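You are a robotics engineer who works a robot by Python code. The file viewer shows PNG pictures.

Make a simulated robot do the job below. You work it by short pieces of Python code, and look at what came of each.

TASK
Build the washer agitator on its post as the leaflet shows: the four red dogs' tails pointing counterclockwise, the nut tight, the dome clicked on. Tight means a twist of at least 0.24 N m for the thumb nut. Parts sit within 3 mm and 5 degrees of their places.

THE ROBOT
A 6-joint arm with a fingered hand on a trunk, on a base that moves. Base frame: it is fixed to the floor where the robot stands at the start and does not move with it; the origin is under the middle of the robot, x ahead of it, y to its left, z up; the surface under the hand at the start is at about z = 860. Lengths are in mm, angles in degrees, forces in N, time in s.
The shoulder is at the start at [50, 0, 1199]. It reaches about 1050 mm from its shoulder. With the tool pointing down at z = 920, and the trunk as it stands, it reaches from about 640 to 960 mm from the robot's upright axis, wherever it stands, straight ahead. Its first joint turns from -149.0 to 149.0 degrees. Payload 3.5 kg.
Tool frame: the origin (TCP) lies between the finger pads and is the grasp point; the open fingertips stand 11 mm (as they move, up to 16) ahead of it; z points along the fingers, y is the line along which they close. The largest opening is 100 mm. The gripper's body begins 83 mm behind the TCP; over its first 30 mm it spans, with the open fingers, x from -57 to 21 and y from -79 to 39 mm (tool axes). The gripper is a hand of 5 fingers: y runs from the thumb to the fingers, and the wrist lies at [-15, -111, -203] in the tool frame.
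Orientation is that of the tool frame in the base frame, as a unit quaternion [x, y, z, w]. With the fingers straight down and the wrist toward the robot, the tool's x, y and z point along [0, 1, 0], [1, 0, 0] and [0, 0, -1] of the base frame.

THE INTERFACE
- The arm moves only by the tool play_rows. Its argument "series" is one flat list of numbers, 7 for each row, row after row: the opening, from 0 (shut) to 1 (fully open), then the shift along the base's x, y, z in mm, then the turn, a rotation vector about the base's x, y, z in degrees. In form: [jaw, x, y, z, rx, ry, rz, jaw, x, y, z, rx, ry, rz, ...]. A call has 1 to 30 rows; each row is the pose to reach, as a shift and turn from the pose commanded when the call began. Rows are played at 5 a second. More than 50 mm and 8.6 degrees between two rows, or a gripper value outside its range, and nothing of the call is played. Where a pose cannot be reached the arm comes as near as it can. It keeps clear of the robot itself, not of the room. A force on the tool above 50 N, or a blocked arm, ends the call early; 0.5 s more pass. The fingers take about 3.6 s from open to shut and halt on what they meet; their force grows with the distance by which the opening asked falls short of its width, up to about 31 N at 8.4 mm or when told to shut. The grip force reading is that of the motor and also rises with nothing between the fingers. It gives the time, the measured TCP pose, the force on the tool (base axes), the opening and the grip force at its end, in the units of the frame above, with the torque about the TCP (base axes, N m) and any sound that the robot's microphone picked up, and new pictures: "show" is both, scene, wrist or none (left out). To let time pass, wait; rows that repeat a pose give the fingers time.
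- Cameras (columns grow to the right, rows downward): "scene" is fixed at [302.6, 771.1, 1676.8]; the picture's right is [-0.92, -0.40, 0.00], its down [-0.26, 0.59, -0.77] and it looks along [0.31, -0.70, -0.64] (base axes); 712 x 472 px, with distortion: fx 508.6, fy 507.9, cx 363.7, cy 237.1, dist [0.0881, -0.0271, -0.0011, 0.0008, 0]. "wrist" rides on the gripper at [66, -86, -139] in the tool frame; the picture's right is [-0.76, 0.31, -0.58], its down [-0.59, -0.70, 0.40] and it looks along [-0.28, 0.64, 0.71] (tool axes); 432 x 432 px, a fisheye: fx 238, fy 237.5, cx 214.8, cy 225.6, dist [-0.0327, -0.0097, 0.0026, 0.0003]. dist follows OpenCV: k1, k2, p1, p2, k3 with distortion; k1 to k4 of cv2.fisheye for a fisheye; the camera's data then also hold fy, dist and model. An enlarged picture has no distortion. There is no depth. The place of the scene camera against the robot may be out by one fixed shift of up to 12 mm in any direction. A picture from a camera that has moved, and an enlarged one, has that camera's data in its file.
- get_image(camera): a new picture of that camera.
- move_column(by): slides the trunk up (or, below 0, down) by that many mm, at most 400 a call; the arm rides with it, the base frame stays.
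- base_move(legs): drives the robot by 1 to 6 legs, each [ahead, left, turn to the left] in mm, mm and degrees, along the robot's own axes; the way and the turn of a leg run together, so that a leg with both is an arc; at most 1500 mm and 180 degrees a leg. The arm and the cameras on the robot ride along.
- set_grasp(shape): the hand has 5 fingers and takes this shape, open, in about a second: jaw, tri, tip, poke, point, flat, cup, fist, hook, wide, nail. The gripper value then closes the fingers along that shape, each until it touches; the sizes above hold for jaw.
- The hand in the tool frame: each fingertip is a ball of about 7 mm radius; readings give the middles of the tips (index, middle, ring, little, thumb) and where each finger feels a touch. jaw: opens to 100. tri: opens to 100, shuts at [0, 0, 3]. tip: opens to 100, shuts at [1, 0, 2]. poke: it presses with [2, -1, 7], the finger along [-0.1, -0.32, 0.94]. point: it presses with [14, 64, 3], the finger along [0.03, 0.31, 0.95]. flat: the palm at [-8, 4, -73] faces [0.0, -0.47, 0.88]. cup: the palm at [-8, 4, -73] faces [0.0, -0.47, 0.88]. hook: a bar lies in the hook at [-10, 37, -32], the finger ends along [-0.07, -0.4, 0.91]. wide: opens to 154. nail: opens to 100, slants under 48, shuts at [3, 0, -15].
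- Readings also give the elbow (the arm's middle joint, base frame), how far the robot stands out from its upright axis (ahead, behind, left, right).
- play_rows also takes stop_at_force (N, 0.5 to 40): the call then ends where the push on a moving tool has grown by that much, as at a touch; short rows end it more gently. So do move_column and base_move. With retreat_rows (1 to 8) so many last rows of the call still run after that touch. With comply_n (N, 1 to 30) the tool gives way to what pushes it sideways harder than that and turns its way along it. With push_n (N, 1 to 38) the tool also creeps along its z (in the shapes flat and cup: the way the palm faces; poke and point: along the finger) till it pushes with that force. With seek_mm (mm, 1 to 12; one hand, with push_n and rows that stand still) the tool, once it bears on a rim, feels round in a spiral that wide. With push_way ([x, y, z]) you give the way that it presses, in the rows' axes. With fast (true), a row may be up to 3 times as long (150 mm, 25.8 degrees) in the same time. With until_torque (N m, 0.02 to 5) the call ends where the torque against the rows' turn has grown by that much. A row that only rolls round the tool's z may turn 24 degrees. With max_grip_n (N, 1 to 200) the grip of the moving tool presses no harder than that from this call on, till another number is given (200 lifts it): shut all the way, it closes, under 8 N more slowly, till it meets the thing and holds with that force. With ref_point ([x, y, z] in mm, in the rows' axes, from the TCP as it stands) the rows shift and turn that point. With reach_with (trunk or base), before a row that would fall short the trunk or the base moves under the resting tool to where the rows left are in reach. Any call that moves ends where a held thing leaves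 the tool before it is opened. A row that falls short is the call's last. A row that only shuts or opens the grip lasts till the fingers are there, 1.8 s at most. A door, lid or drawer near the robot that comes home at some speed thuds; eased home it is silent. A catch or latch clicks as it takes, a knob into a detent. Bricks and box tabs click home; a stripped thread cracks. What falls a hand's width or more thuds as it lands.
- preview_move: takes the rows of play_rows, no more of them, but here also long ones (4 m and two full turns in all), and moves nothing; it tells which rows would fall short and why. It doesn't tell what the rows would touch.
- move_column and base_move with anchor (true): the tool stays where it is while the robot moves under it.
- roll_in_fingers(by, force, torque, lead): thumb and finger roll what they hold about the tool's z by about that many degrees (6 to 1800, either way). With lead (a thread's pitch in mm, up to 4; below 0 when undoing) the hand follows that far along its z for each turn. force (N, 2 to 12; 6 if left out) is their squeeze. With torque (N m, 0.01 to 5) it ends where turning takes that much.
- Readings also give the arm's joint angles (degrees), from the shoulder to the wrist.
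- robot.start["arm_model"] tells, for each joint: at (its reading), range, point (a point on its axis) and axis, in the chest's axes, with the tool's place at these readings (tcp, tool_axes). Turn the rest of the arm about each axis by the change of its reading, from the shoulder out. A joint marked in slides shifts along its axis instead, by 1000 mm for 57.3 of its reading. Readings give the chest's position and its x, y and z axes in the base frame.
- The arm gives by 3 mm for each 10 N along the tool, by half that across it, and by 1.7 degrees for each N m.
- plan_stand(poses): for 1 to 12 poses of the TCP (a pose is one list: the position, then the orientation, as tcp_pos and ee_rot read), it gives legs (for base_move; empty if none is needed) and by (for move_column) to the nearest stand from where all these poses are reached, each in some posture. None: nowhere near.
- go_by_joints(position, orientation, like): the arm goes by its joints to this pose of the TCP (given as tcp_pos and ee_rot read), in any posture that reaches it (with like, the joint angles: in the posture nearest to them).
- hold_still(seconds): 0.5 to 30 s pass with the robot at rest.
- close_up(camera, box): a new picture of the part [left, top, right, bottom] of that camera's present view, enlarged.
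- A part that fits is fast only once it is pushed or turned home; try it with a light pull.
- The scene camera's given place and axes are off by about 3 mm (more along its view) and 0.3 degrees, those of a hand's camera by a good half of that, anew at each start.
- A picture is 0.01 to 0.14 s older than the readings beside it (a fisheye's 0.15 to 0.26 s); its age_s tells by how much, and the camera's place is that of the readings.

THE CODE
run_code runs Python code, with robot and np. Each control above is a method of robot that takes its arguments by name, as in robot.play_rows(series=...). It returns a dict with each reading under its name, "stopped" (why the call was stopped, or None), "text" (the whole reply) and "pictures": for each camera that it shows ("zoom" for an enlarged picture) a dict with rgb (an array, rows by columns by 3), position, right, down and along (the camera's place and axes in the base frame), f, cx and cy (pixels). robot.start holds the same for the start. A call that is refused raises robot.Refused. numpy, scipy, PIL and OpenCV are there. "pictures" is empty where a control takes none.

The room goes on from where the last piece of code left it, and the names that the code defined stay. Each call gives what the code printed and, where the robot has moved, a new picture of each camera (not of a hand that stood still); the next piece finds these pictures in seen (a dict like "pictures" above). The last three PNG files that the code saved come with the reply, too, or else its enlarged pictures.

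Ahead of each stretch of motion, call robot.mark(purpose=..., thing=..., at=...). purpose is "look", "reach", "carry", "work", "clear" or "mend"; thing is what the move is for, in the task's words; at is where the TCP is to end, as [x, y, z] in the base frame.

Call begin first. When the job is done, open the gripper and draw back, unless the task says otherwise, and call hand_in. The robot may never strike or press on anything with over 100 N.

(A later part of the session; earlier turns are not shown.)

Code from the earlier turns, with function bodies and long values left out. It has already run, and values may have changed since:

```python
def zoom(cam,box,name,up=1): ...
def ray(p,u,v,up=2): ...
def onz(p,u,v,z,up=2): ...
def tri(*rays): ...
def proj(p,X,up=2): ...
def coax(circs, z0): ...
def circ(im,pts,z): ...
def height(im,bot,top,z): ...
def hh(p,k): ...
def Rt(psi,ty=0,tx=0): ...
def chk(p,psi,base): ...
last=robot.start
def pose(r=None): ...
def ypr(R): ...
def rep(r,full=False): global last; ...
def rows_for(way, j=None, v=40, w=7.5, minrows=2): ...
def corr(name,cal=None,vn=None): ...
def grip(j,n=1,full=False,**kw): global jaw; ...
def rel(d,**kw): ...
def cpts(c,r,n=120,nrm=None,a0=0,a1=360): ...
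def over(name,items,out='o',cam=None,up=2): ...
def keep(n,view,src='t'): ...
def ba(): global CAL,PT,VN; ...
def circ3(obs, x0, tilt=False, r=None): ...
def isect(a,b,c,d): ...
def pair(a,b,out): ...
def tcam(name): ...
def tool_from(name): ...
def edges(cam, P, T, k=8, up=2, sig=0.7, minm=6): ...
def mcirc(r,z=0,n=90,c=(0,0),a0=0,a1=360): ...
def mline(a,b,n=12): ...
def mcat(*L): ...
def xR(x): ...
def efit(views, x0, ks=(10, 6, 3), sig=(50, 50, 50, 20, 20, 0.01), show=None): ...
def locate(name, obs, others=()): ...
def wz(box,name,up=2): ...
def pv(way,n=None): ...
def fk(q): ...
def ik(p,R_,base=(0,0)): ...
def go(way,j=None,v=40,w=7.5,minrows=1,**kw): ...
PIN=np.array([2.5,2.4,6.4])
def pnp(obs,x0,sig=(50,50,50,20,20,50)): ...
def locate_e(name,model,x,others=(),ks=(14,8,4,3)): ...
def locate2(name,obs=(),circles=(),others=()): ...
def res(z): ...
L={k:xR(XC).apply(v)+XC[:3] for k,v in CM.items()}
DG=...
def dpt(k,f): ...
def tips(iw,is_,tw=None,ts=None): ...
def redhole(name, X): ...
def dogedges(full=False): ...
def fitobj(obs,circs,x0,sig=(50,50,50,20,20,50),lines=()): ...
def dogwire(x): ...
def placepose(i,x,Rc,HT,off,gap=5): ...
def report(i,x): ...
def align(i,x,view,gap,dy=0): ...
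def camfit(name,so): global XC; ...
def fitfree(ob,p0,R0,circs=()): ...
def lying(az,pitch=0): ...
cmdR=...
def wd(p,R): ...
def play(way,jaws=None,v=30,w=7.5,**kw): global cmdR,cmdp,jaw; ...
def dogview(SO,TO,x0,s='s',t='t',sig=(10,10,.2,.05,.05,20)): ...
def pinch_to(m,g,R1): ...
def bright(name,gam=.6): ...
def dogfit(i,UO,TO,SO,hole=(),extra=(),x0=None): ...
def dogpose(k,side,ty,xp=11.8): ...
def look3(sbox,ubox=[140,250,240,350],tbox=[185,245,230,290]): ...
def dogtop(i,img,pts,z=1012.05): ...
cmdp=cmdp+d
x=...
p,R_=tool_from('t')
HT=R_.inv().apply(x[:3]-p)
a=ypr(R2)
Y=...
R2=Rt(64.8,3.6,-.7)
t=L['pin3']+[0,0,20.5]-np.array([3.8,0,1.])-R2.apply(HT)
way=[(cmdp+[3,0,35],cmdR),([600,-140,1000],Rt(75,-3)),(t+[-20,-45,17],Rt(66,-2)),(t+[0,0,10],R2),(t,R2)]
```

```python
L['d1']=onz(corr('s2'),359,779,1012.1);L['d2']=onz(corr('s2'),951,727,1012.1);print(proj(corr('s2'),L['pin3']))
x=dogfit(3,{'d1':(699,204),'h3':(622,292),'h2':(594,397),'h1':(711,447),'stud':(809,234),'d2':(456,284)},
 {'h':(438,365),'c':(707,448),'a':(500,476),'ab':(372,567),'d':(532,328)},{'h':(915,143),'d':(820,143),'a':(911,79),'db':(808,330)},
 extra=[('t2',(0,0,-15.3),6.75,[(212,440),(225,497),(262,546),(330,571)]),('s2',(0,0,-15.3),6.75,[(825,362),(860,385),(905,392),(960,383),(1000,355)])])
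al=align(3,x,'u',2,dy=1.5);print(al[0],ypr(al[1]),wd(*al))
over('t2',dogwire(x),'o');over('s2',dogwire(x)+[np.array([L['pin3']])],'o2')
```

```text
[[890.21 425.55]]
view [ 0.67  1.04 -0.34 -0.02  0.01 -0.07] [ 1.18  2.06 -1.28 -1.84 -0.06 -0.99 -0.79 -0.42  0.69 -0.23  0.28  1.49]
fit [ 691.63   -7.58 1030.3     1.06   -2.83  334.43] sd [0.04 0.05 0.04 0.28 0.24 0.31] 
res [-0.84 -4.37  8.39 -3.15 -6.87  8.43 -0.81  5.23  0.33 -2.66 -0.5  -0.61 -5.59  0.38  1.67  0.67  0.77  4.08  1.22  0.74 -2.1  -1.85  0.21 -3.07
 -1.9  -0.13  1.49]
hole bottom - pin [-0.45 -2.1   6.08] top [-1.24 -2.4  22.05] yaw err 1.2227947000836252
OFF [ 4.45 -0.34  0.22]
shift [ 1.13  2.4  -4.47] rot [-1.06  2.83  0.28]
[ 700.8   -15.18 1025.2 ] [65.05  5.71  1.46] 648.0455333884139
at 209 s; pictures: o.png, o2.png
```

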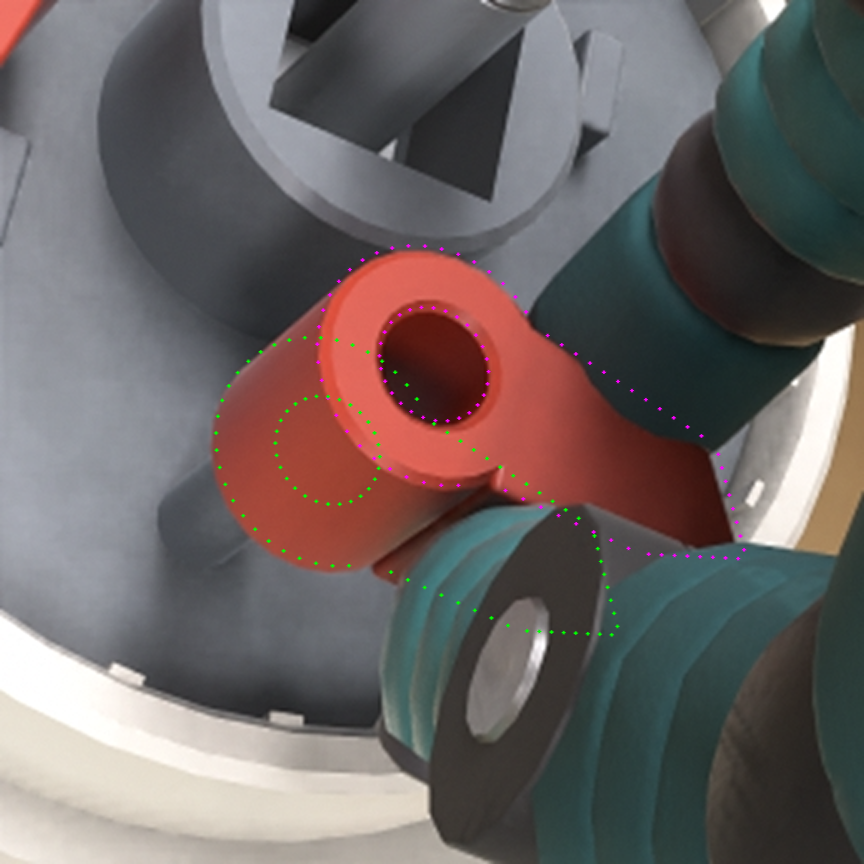

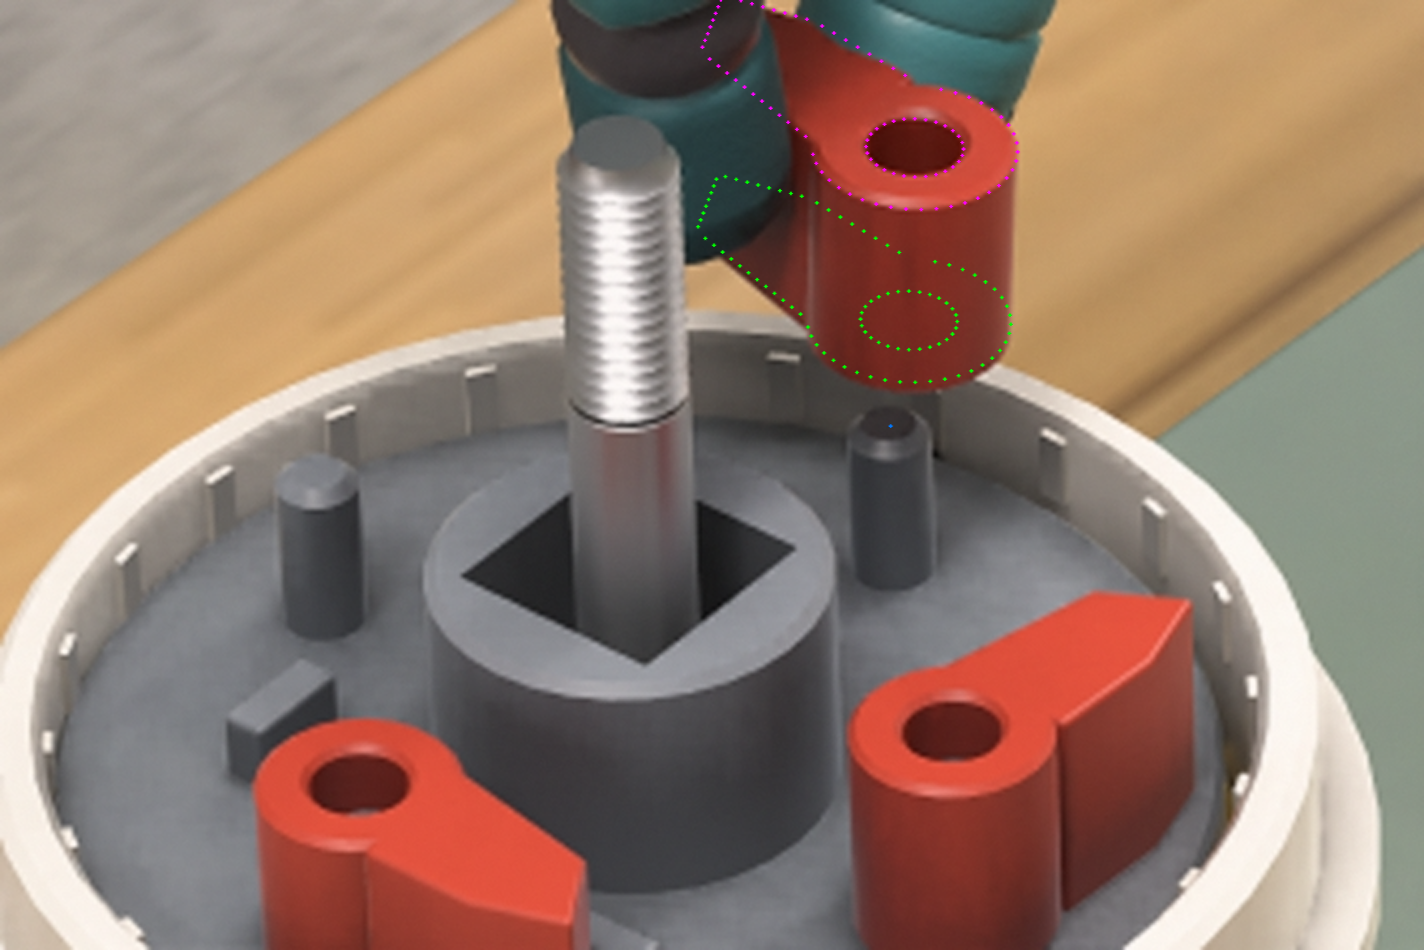

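```python
def align2(i,x,view,gap,Rn):
    p,R_=tool_from(view);p=p+R_.apply([2.5,2.4,2.5]);Q=Rn*cmdR.inv()
    b=xR(x).apply([0,0,-14])+x[:3];d=L['pin%d'%i]+[0,0,gap+2]-(p+Q.apply(b-p));print('shift',d);return cmdp+d,Rn
al=align2(3,x,'u',2,Rt(65.1,4.0,1.2))
robot.mark(purpose='carry',thing='red dog',at=(al[0]-[0,0,9]).tolist())
go([(al[0]+[0,0,1.5],al[1]),(al[0]-[0,0,9.0],al[1])],v=2,stop_at_force=2);print(last['fingertips'])
look3([314,203,356,231],[115,185,225,295],[165,230,225,290])
```

```text
shift [ 0.83  2.52 -4.1 ]
t 211.3 p [ 702.4  -15.1 1015.6] ypr [65.2   4.18  1.27] F [0.1 0.  0.1] T [0.02 0.   0.01] w 2.7 g 5.9 stop None {'touch': [[0.5, 8.0, 2.8], None, None, None, [1.0, -0.6, 3.3]], "joints allow a turn about the tool's z of": [180.0, 0.0]}
[[1.0, 12.1, 3.5], [-8.3, -14.2, -47.8], [-23.8, -18.7, -55.1], [-31.8, -17.5, -62.7], [0.9, -7.0, 4.4]]
u {'f': 847.7, 'cx': 394.5, 'cy': 156.7, 'rgb': (432, 432, 3)}
t2 {'f': 1611.6, 'cx': 356.8, 'cy': -27.5, 'rgb': (432, 432, 3)}
s2 {'f': 8207.0, 'cx': 819.0, 'cy': 561.8, 'rgb': (475, 712, 3)}
at 211 s; pictures: scene, wrist, u.png, t2.png, s2.png
```

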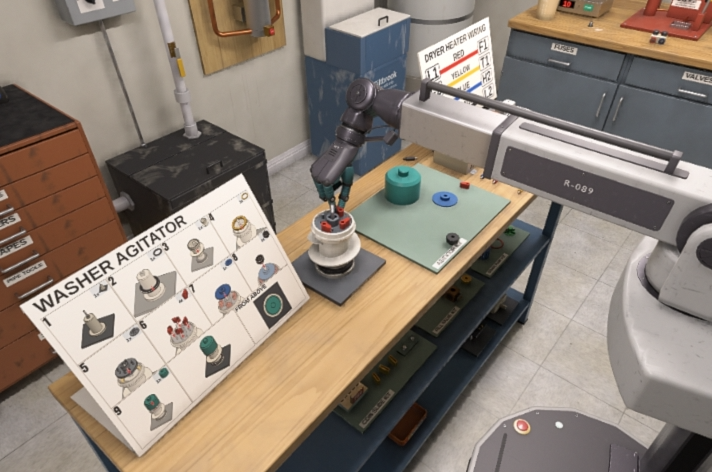

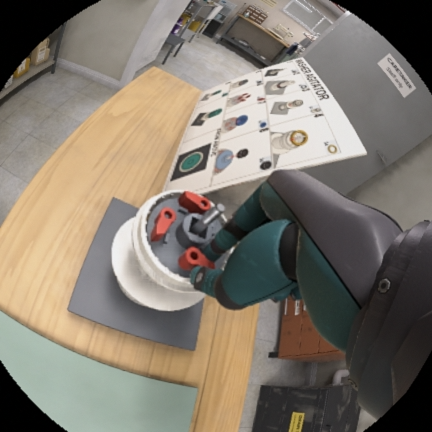

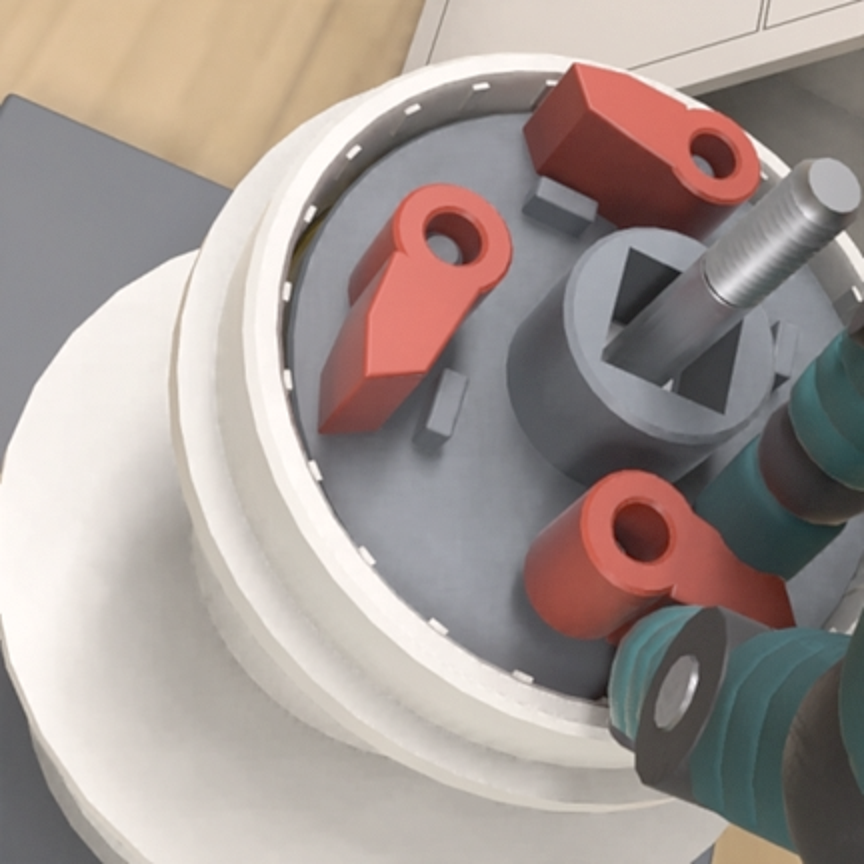

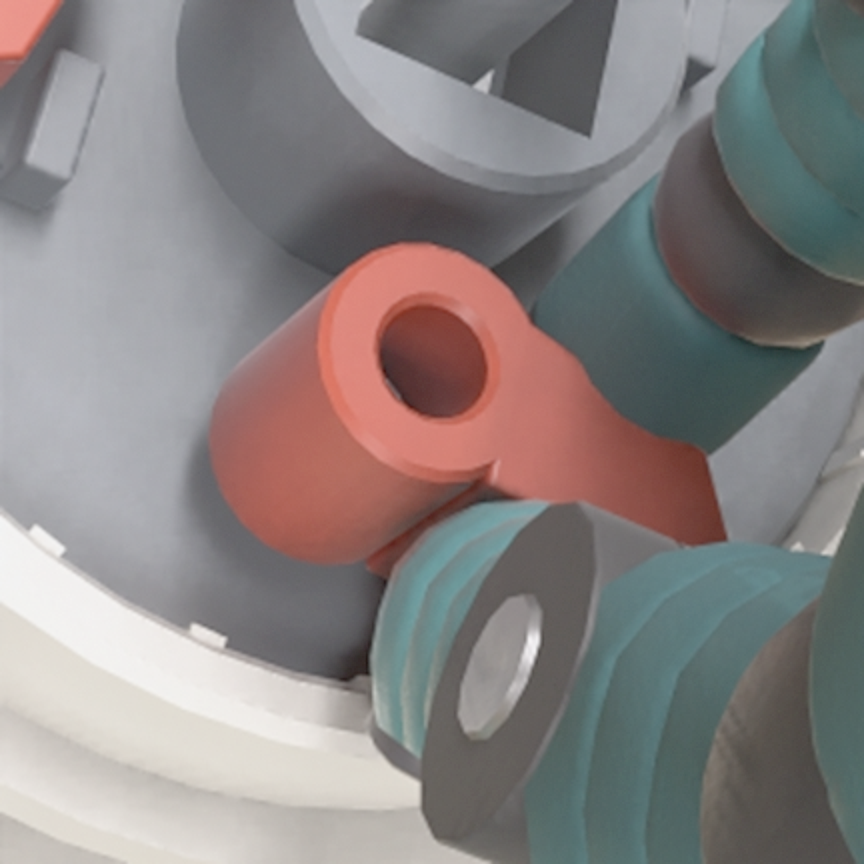

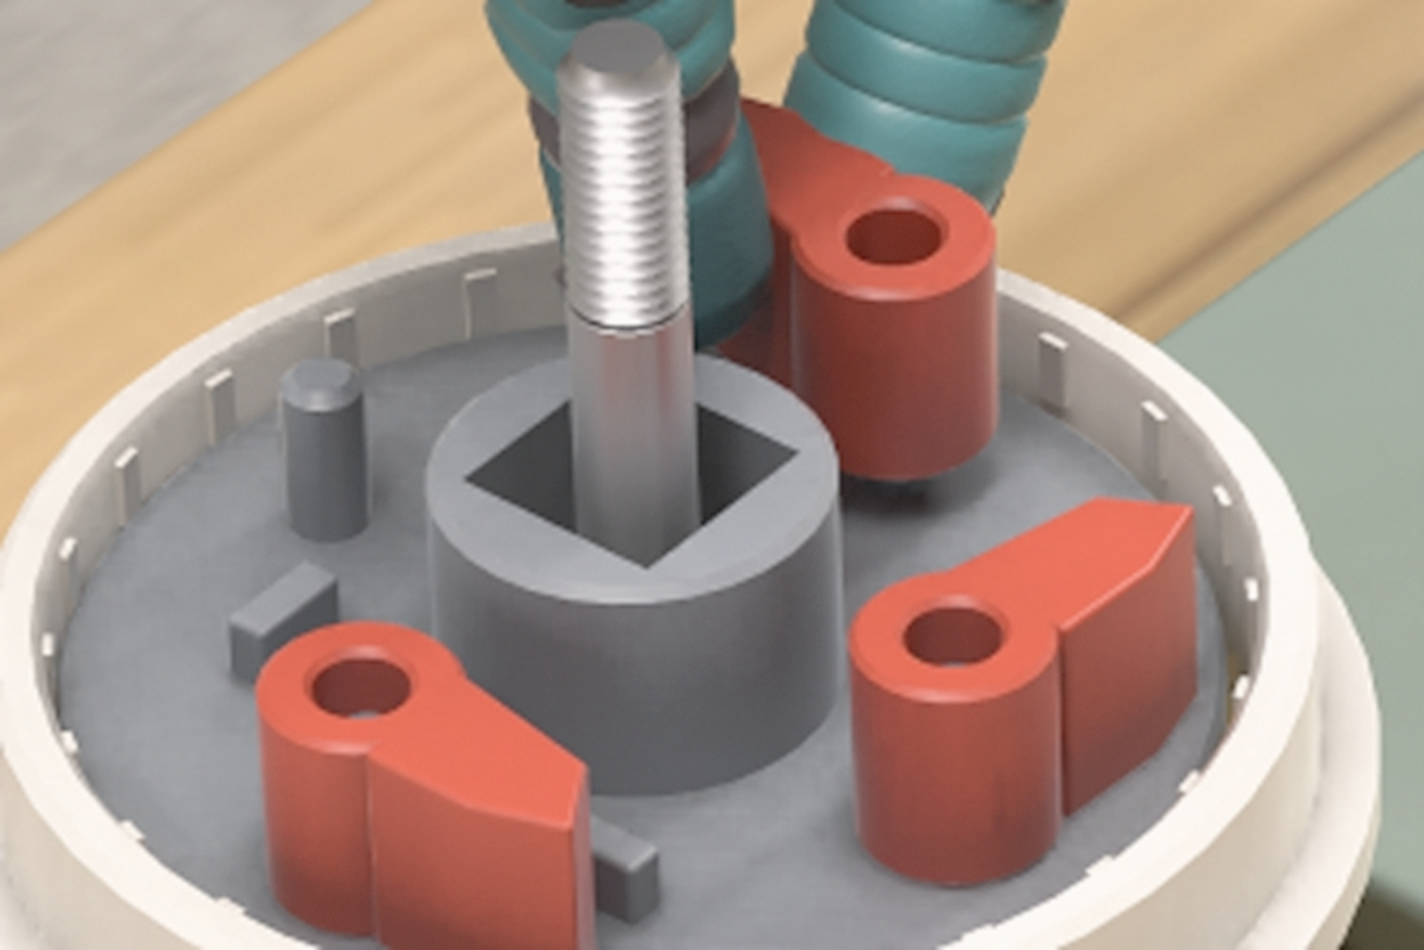

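```python
robot.mark(purpose='clear',thing='red dog',at=(cmdp+[0,0,25]).tolist())
grip(.24,2);look3([314,203,356,231],[115,185,225,295],[165,230,225,290])
```

```text
t 213.2 p [ 702.6  -15.3 1015.6] ypr [65.2   4.18  1.27] F [-0.1 -0.4 -0.7] T [ 0.03 -0.01 -0.02] w 27.4 g 0.0 stop None {'mean force': [0.13, -0.15, 0.01], 'touch': [[5.5, 23.6, 2.6], None, None, None, None], "joints allow a turn about the tool's z of": [180.0, 0.0]}
tips [[0.8, 21.0, 4.5], [-7.7, -11.7, -33.3], [-22.9, -16.9, -41.5], [-33.1, -15.9, -49.4], [-0.6, -20.0, 1.8]]
u {'f': 847.7, 'cx': 394.5, 'cy': 156.7, 'rgb': (432, 432, 3)}
t2 {'f': 1611.6, 'cx': 356.8, 'cy': -27.5, 'rgb': (432, 432, 3)}
s2 {'f': 8207.0, 'cx': 819.0, 'cy': 561.8, 'rgb': (475, 712, 3)}
at 213 s; pictures: scene, wrist, u.png, t2.png, s2.png
```

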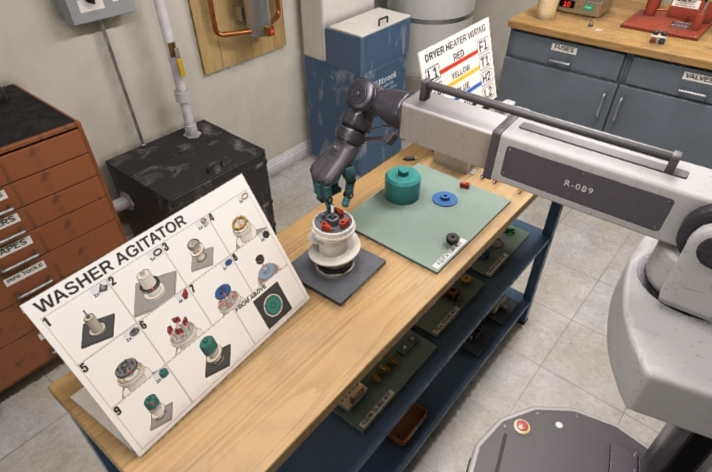

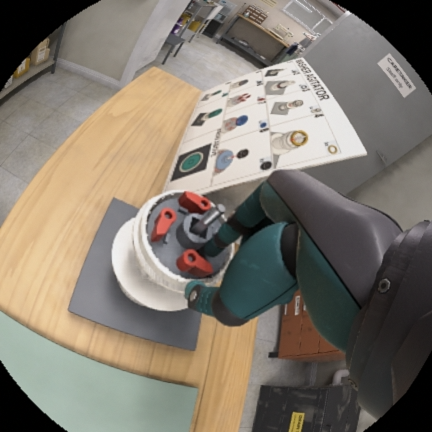

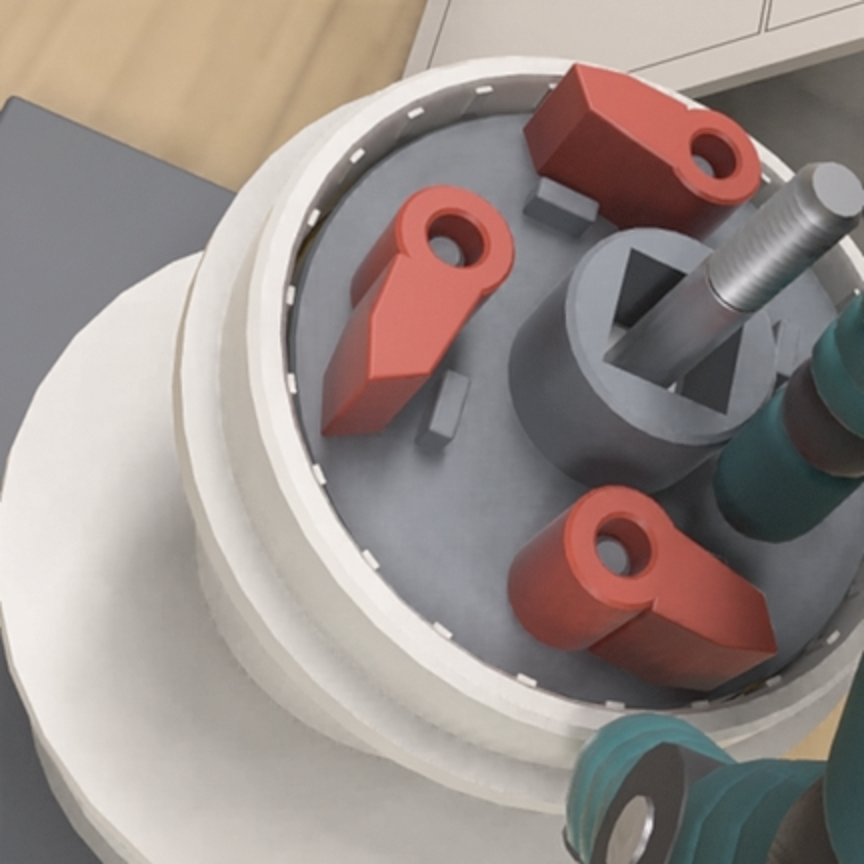

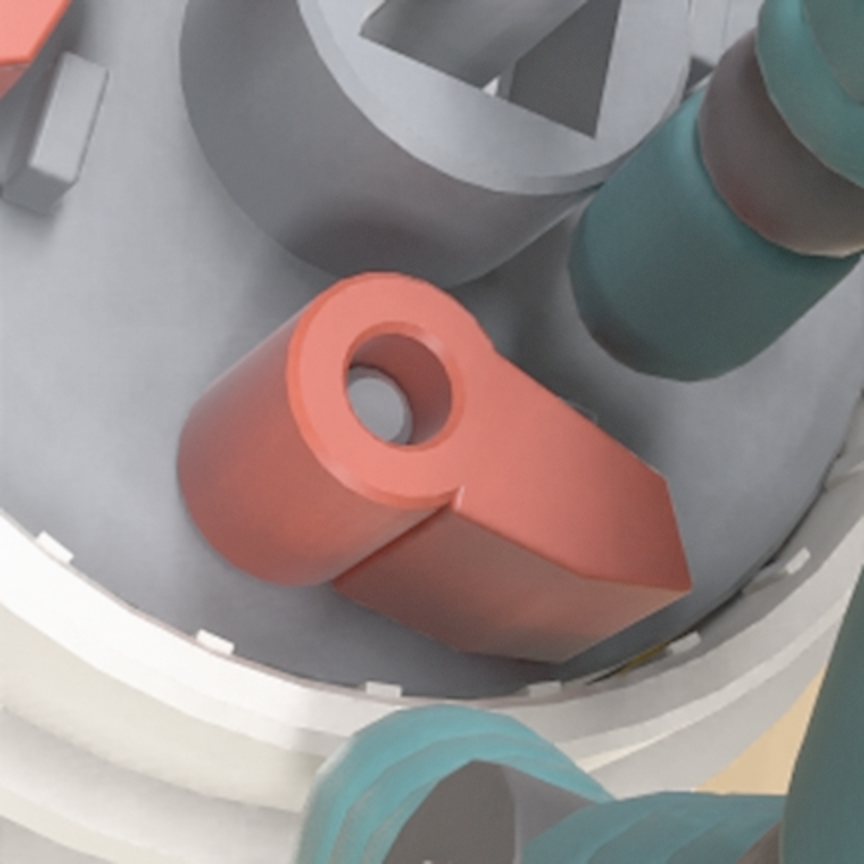

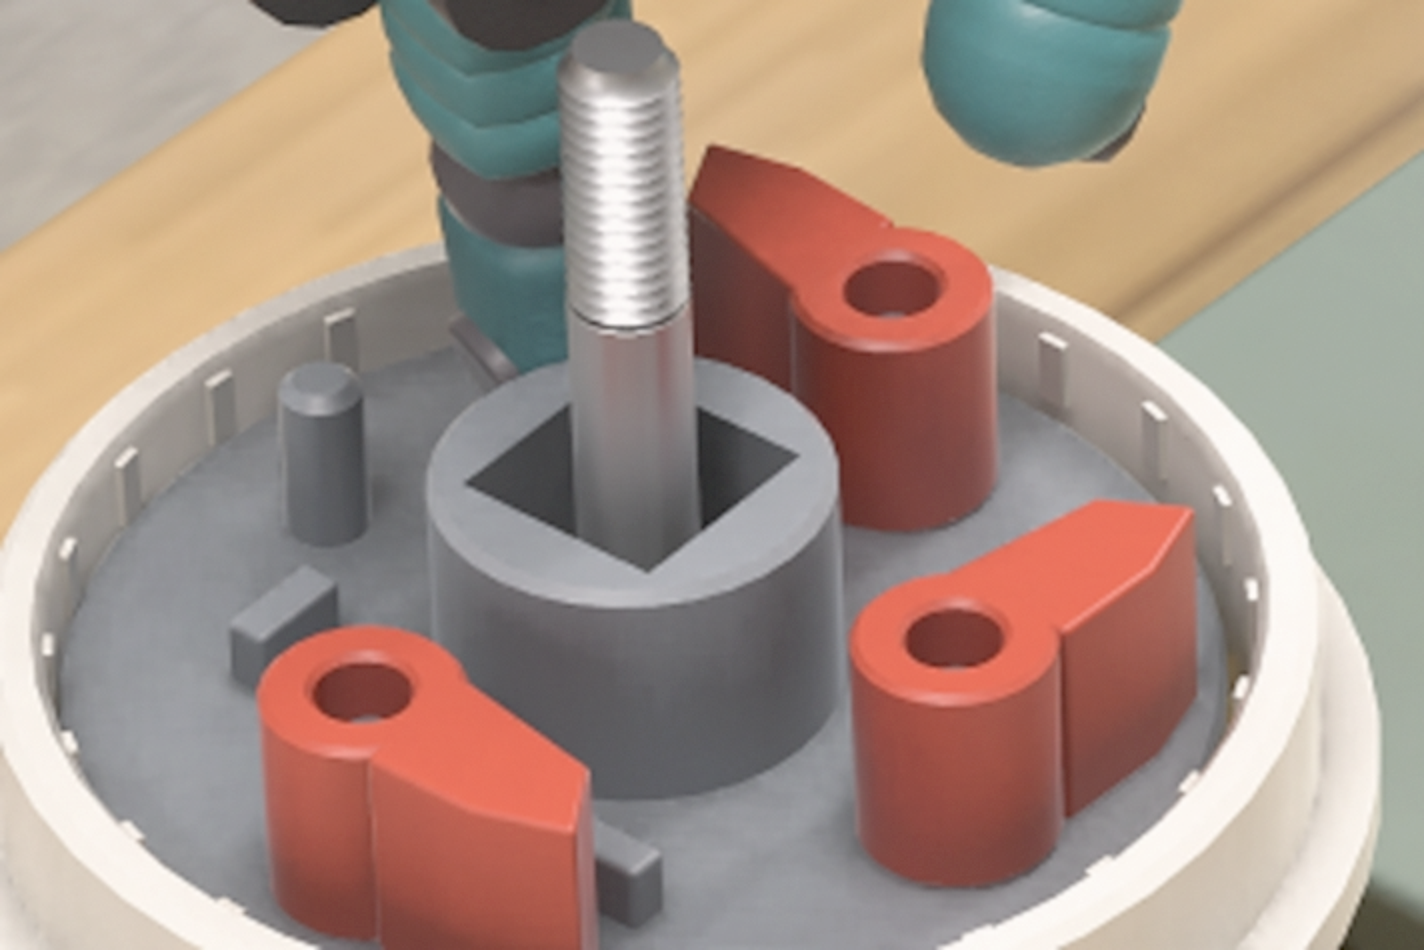

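```python
camfit('s2',{'h0':(465,482),'h2':(800,455),'h3':(647,573),'pin0':(321,380)})
dogtop(3,'s2',{'h':(891,284),'tip':(710,145),'c':(689,203),'b':(799,167)})
g,R1=dogpose('D',-1,-3,12.3);t=g-np.array([-2.5,0,1])-R1.apply(PIN+[0,4,.8]);print(t,ypr(R1))
dx=cmdR.apply([-1.5,0,0])*[1,1,0]
way=[(cmdp+dx+[0,0,10],cmdR),(cmdp+2*dx+[0,0,26],Rt(63,1,1)),([690,-70,1040],Rt(45,-3)),([665,-170,1025],Rt(10,-2)),([590,-320,990],Rt(-45,-2)),(t+[8,8,42],Rt(-78,-3)),(t+[0,0,20],R1)]
print([int(wd(*w_)) for w_ in way])
robot.mark(purpose='reach',thing='red dog',at=t.tolist())
play(way,v=26,w=8)
rep(robot.hold_still(seconds=.5))
zoom('scene',[440,165,485,195],'s',2);wz([155,235,245,325],'t');print(last['fingertips'])
```

```text
pnp [ 698.55   21.32 1013.47   -0.21   -0.16  -13.1 ] rms 0.65
{'h': [27.29, 0.33], 'tip': [31.93, 19.68], 'c': [26.08, 16.68], 'b': [33.63, 13.38]}
[('tip', 0.2, 19.91), ('c', 0.8, 16.39), ('b', 0.1, 14.51)]
[ 519.28 -403.23  886.12] [-81.8  -3.    0. ]
[643, 631, 583, 542, 515, 535, 541]
t 218.1 p [ 520.5 -404.4  903.3] ypr [-81.62  -2.77  -0.14] F [0.  0.5 0.8] T [-0.03  0.    0.  ] w 24.2 g 0.1 stop None {"joints allow a turn about the tool's z of": [100.0, -180.0]}
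t 218.6 p [ 520.5 -404.3  903.6] ypr [-81.62  -2.88  -0.13] F [ 0.  -0.7  0.7] T [-0.05 -0.01 -0.02] w 24.2 g 0.1 stop None {'mean force': [0.24, 0.07, -0.1]}
s {'f': 8054.6, 'cx': -1199.7, 'cy': 1138.1, 'rgb': (475, 712, 3)}
t {'f': 1027.5, 'cx': 287.4, 'cy': -40.8, 'rgb': (432, 432, 3)}
[[-0.1, 19.3, 3.9], [-7.9, -11.2, -31.6], [-22.9, -16.9, -41.5], [-33.1, -15.9, -49.4], [-0.6, -20.0, 1.8]]
at 219 s; pictures: scene, wrist, s.png, t.png
```

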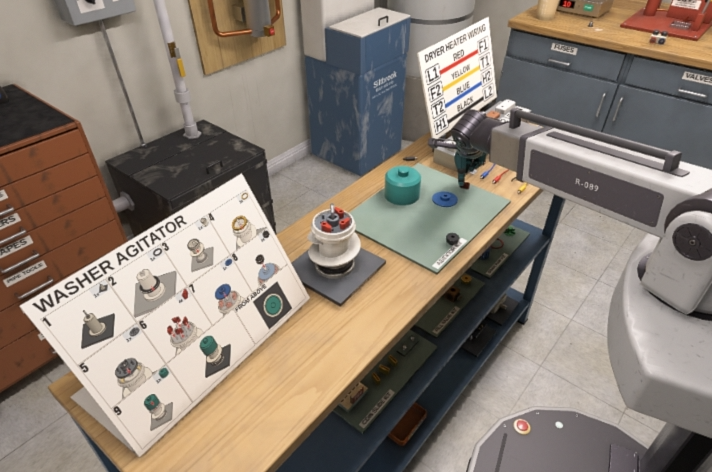

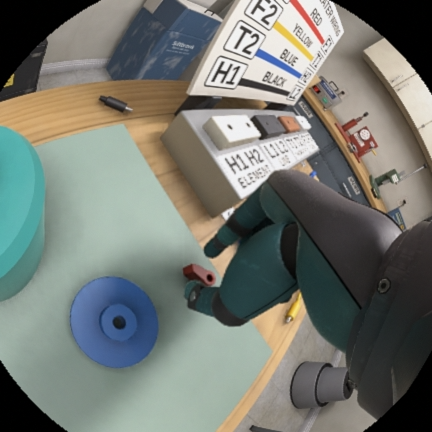

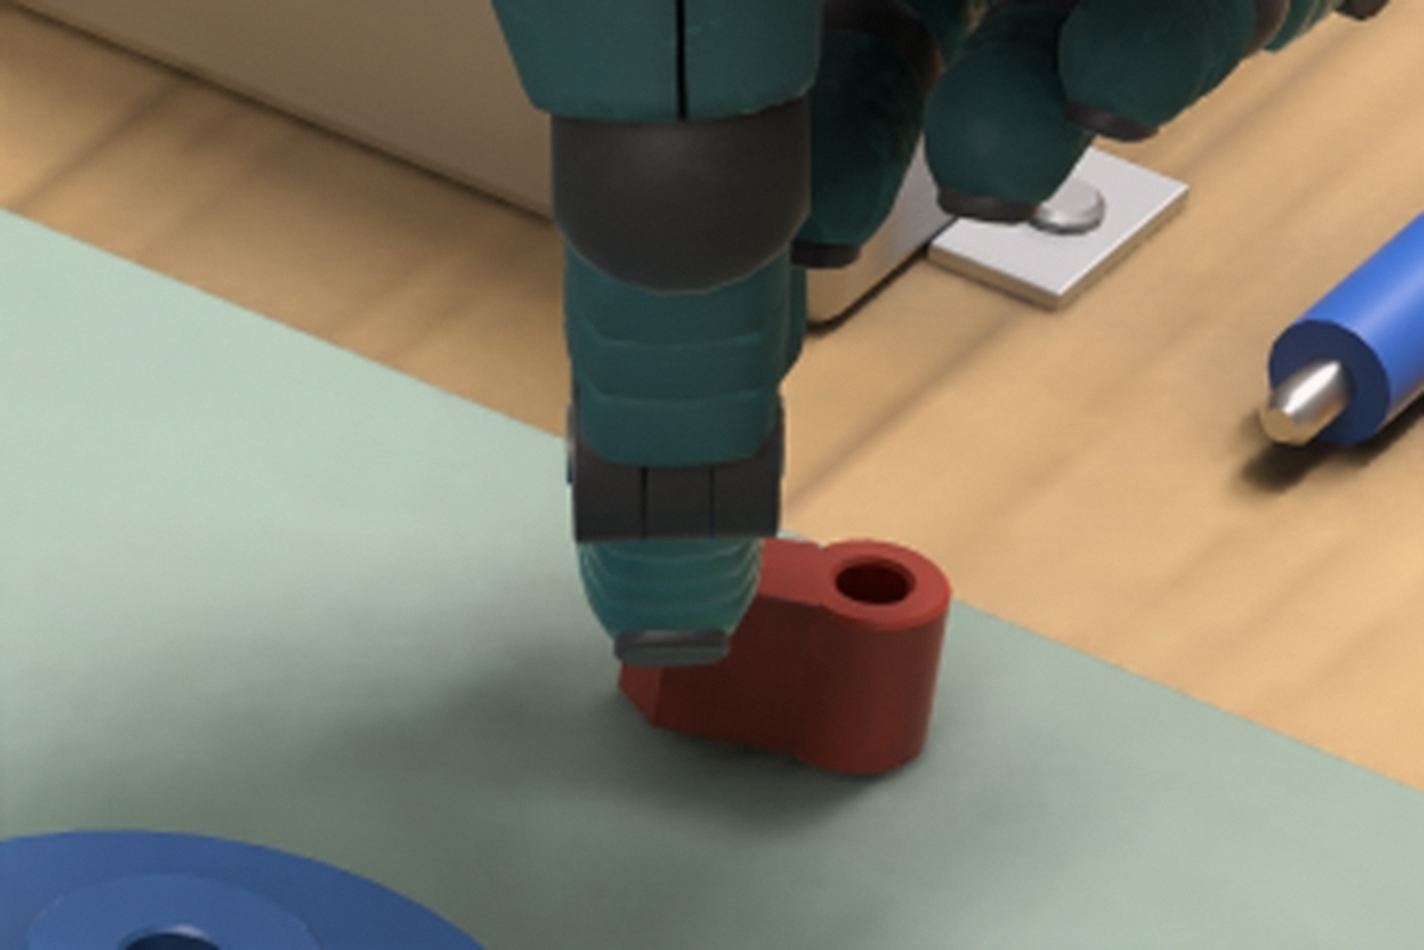

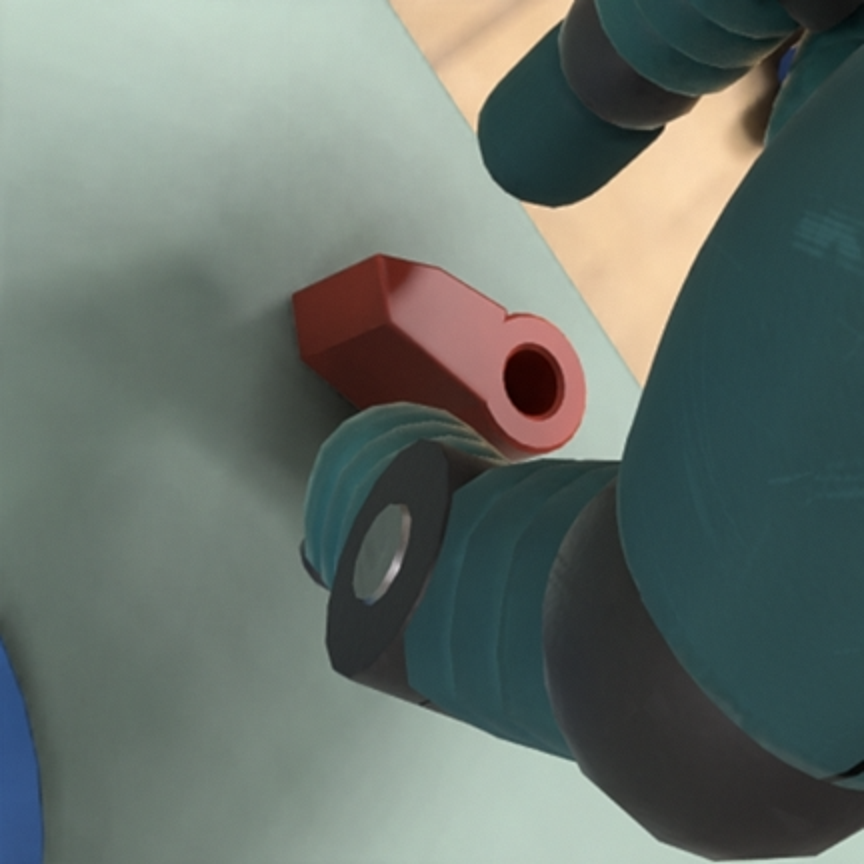

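```python
x=dogview({'h':(874,580),'cb':(656,724),'tipb':(618,684),'d':(818,603),'a':(816,546)},{'h':(533,381),'tip':(378,254),'c':(388,321),'d':(485,401),'a':(506,314),'b':(441,267),'tipb':(291,297),'cb':(299,358)},np.r_[DG['D'][:3],0,0,DG['D'][3]])
DG['D']=np.r_[x[:2],884,x[5]]
p,R_=tool_from('t');print('OFF',p-cmdp,ypr(R_))
g,R1=dogpose('D',-1,-3)
t=pinch_to(p+R_.apply([-10.2,6.8,3.0]),DG['D'][:3],R1);print(t,t-cmdp,ypr(R1))
if np.linalg.norm((t-cmdp)[:2])<6 and abs(t[2]-cmdp[2]+20)<2.5:
    robot.mark(purpose='reach',thing='red dog',at=t.tolist())
    go([(t+[0,0,11],R1),(t,R1)],v=10)
    grip(0,2,max_grip_n=6)
    zoom('scene',[443,168,485,196],'s',2);wz([165,235,245,315],'t');bright('t',.7)
```

```text
x [ 507.45 -411.58  883.87    0.01   -0.01    4.16] view [ 0.91  2.27 -0.26  0.11 -0.03 -0.02] 
res [ 0.52 -0.6  -2.63  1.33  0.72  1.41 -1.14  1.13  2.88 -4.02  1.77  1.9   0.63 -0.53  0.13  1.34 -2.2   1.76  2.5  -2.18 -4.72 -2.16  0.81 -2.29
  0.82  2.25]
OFF [ 1.05  2.   -0.75] [-81.87  -2.61  -0.05]
[ 515.78 -405.52  887.27] [ -3.5   -2.3  -18.85] [-82.64  -3.     0.  ]
t 219.7 p [ 515.8 -406.9  886.6] ypr [-82.54  -2.77  -0.16] F [ 0.3  0.5 -0.1] T [-0.01  0.02 -0.02] w 24.2 g 0.1 stop None {"joints allow a turn about the tool's z of": [100.0, -190.0]}
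t 222.0 p [ 515.8 -406.9  886.9] ypr [-82.54  -2.77  -0.16] F [ 0.1 -0.6  0.5] T [-0.02  0.04  0.01] w 12.6 g 5.8 stop None {'mean force': [0.11, -0.06, -0.13], 'touch': [[-0.1, 8.9, 2.6], None, None, None, [-0.1, 0.1, 3.5]], "joints allow a turn about the tool's z of": [100.0, -190.0]}
tips [[1.0, 14.7, 3.4], [-9.1, -11.9, -37.2], [-22.8, -18.7, -50.9], [-30.8, -18.0, -60.1], [0.8, -6.6, 2.3]]
s {'f': 8207.0, 'cx': -1253.5, 'cy': 1122.4, 'rgb': (475, 712, 3)}
t {'f': 1183.1, 'cx': 268.9, 'cy': -46.9, 'rgb': (432, 432, 3)}
at 222 s; pictures: scene, wrist, s.png, t.png
```

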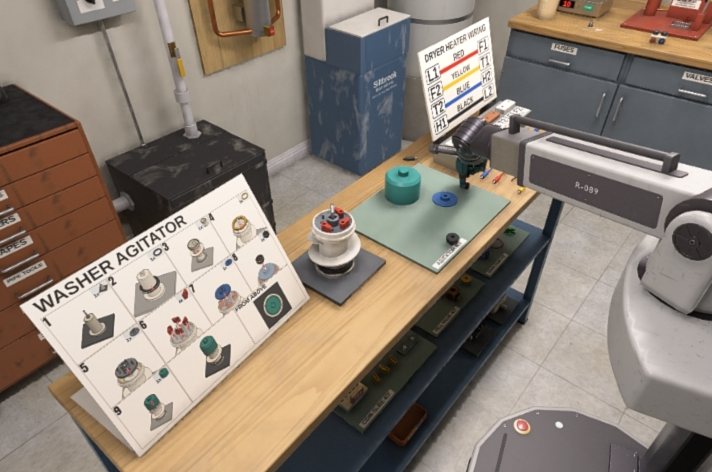

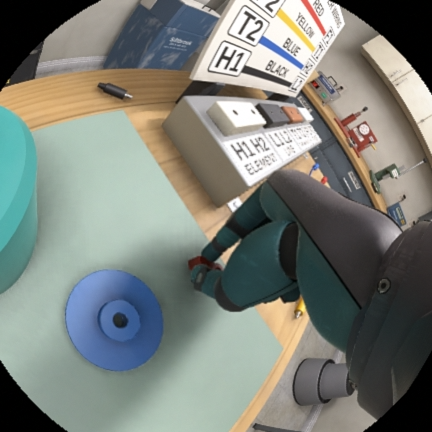

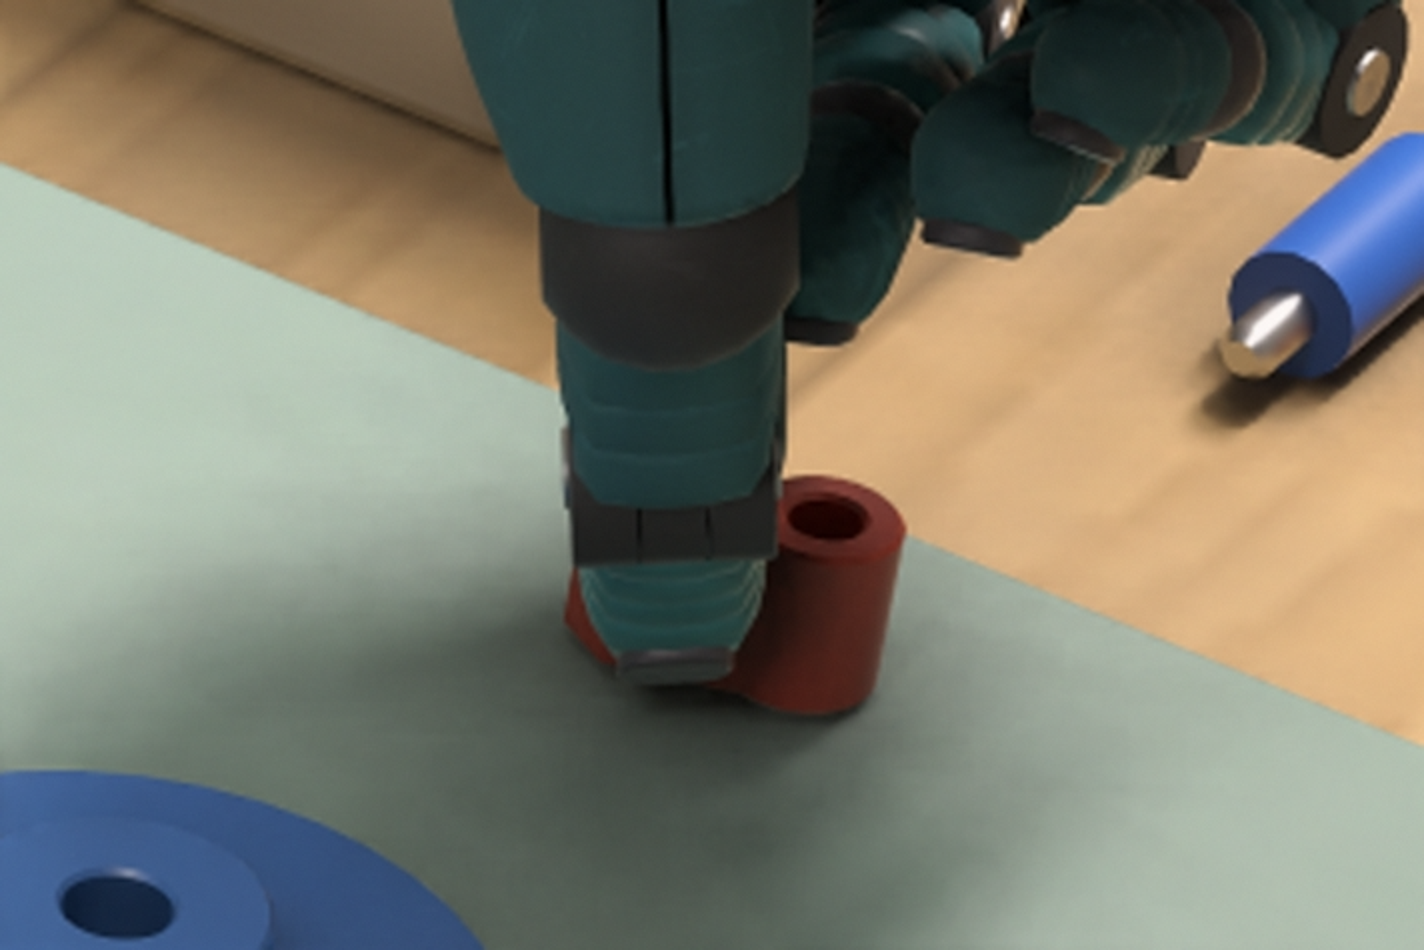

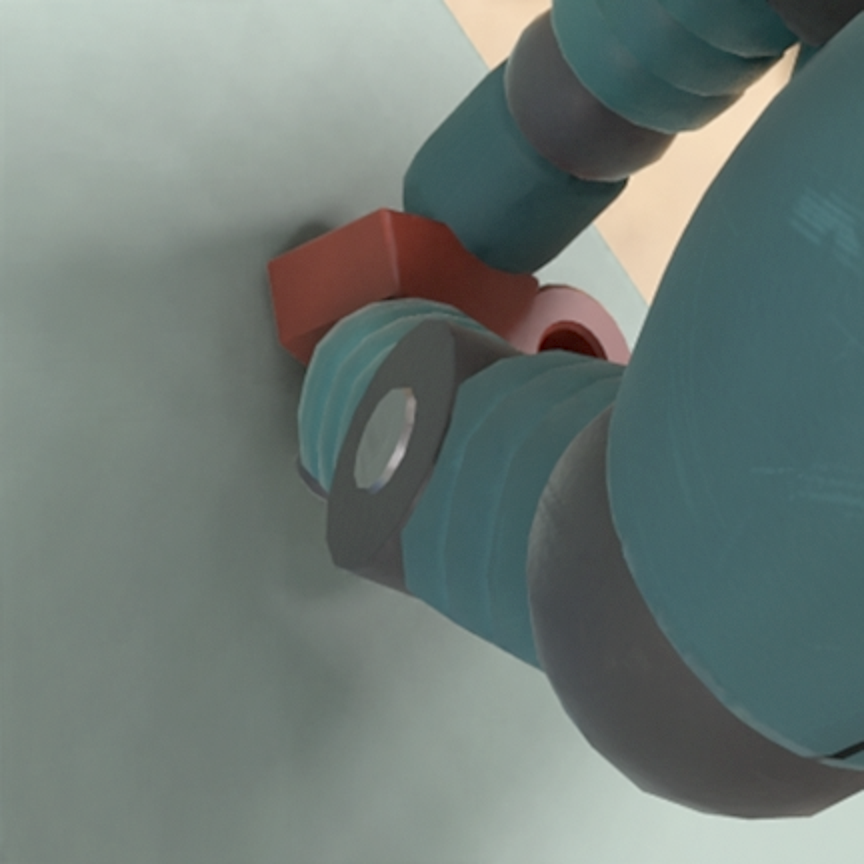

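```python
x=dogview({'h':(828,516),'tipb':(564,620)},{'h':(574,365),'tip':(384,208),'c':(400,295),'a':(538,287),'tipb':(267,262),'cb':(280,343)},x,sig=(10,10,2,1.5,1.5,20))
p,R_=tool_from('t');HT=R_.inv().apply(x[:3]-p);print('HT',HT,'off',p-cmdp)
t,R2=placepose(0,x,cmdR,HT,np.array([-.3,0,1.]),5);print(t,ypr(R2))
print('stud in tool',R2.inv().apply(L['stud']-t),R2.inv().apply(L['stud']-t+[0,0,11]))
way=[(cmdp+[2,2,35],cmdR),([620,-240,1030],Rt(-50,-3)),(t+[3,-40,45],R2),(t+[0,1,40],R2),(t,R2)]
Y=rows_for(way,None,28,7.5,1);print(len(Y),robot.preview_move(series=Y.ravel().tolist())['text']);print((Y[-8:,1:4]+cmdp-t).round(1))
```

```text
x [ 507.65 -412.75  883.02    0.57   -1.64    4.64] view [ 2.26  0.6  -0.1   0.03 -0.07  0.08] 
res [ 0.92  0.56 -0.49 -0.57 -0.47  3.72  0.25  0.99 -1.8  -1.11  1.68 -5.41  0.64  1.02 -0.53  0.6 ]
HT [-9.27  7.8   5.1 ] off [0.3  1.71 0.41]
[ 721.85   27.21 1032.03] [-24.07  -4.7   -0.35]
stud in tool [-16.5  -18.49 -13.85] [-17.4  -18.43 -24.81]
24 every row is in reach
fingertips at the last pose, as now bent (base frame): [[736.0, 22.0, 1028.0], [709.0, 26.0, 1068.0], [698.0, 17.0, 1084.0], [696.0, 10.0, 1093.0], [718.0, 30.0, 1029.0]]
[[ -30.  -111.4   30.2]
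 [ -18.9  -87.4   35.2]
 [  -7.9  -63.4   40.1]
 [  -1.3  -38.5   42.2]
 [   1.3  -17.1   37.8]
 [   0.3   -4.    22.9]
 [   0.     0.2    9. ]
 [   0.    -0.     0. ]]
at 222 s; pictures: scene, wrist
```

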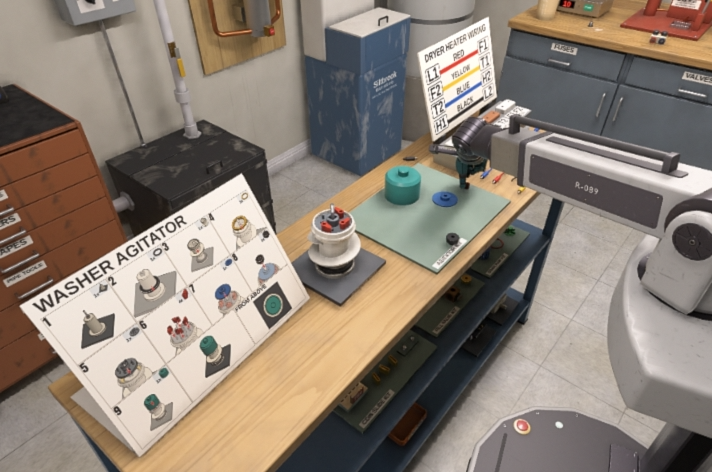

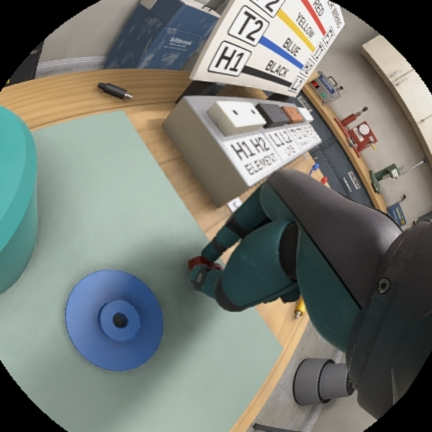

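```python
robot.mark(purpose='carry',thing='red dog',at=t.tolist())
play(way,v=26);rep(robot.hold_still(seconds=.5));print(last['fingertips'])
look3([306,200,348,228],[140,250,240,350],[185,245,230,290])
```

```text
t 228.1 p [ 722.9   27.  1029.9] ypr [-23.91  -4.41  -0.27] F [0.3 0.5 0.2] T [ 0.01  0.02 -0.02] w 5.3 g 5.5 stop None {'touch': [[0.1, 9.4, 2.9], None, None, None, [0.8, 0.0, 3.4]], "joints allow a turn about the tool's z of": [90.0, -100.0]}
t 228.6 p [ 722.9   27.  1030. ] ypr [-23.91  -4.57  -0.3 ] F [ 0.8  0.2 -0.6] T [0.02 0.01 0.  ] w 5.3 g 6.1 stop None {'mean force': [-0.3, 0.52, 0.03], 'touch': [[0.5, 9.2, 3.1], None, None, None, [-0.7, -0.4, 3.0]]}
[[0.9, 13.4, 3.1], [-8.5, -14.7, -47.9], [-23.0, -19.4, -55.7], [-32.4, -17.0, -62.0], [1.5, -5.6, 2.9]]
u {'f': 850.5, 'cx': 321.4, 'cy': -88.0, 'rgb': (432, 432, 3)}
t2 {'f': 1611.6, 'cx': 266.7, 'cy': -76.2, 'rgb': (432, 432, 3)}
s2 {'f': 8207.0, 'cx': 947.3, 'cy': 609.9, 'rgb': (475, 712, 3)}
at 229 s; pictures: scene, wrist, u.png, t2.png, s2.png
```

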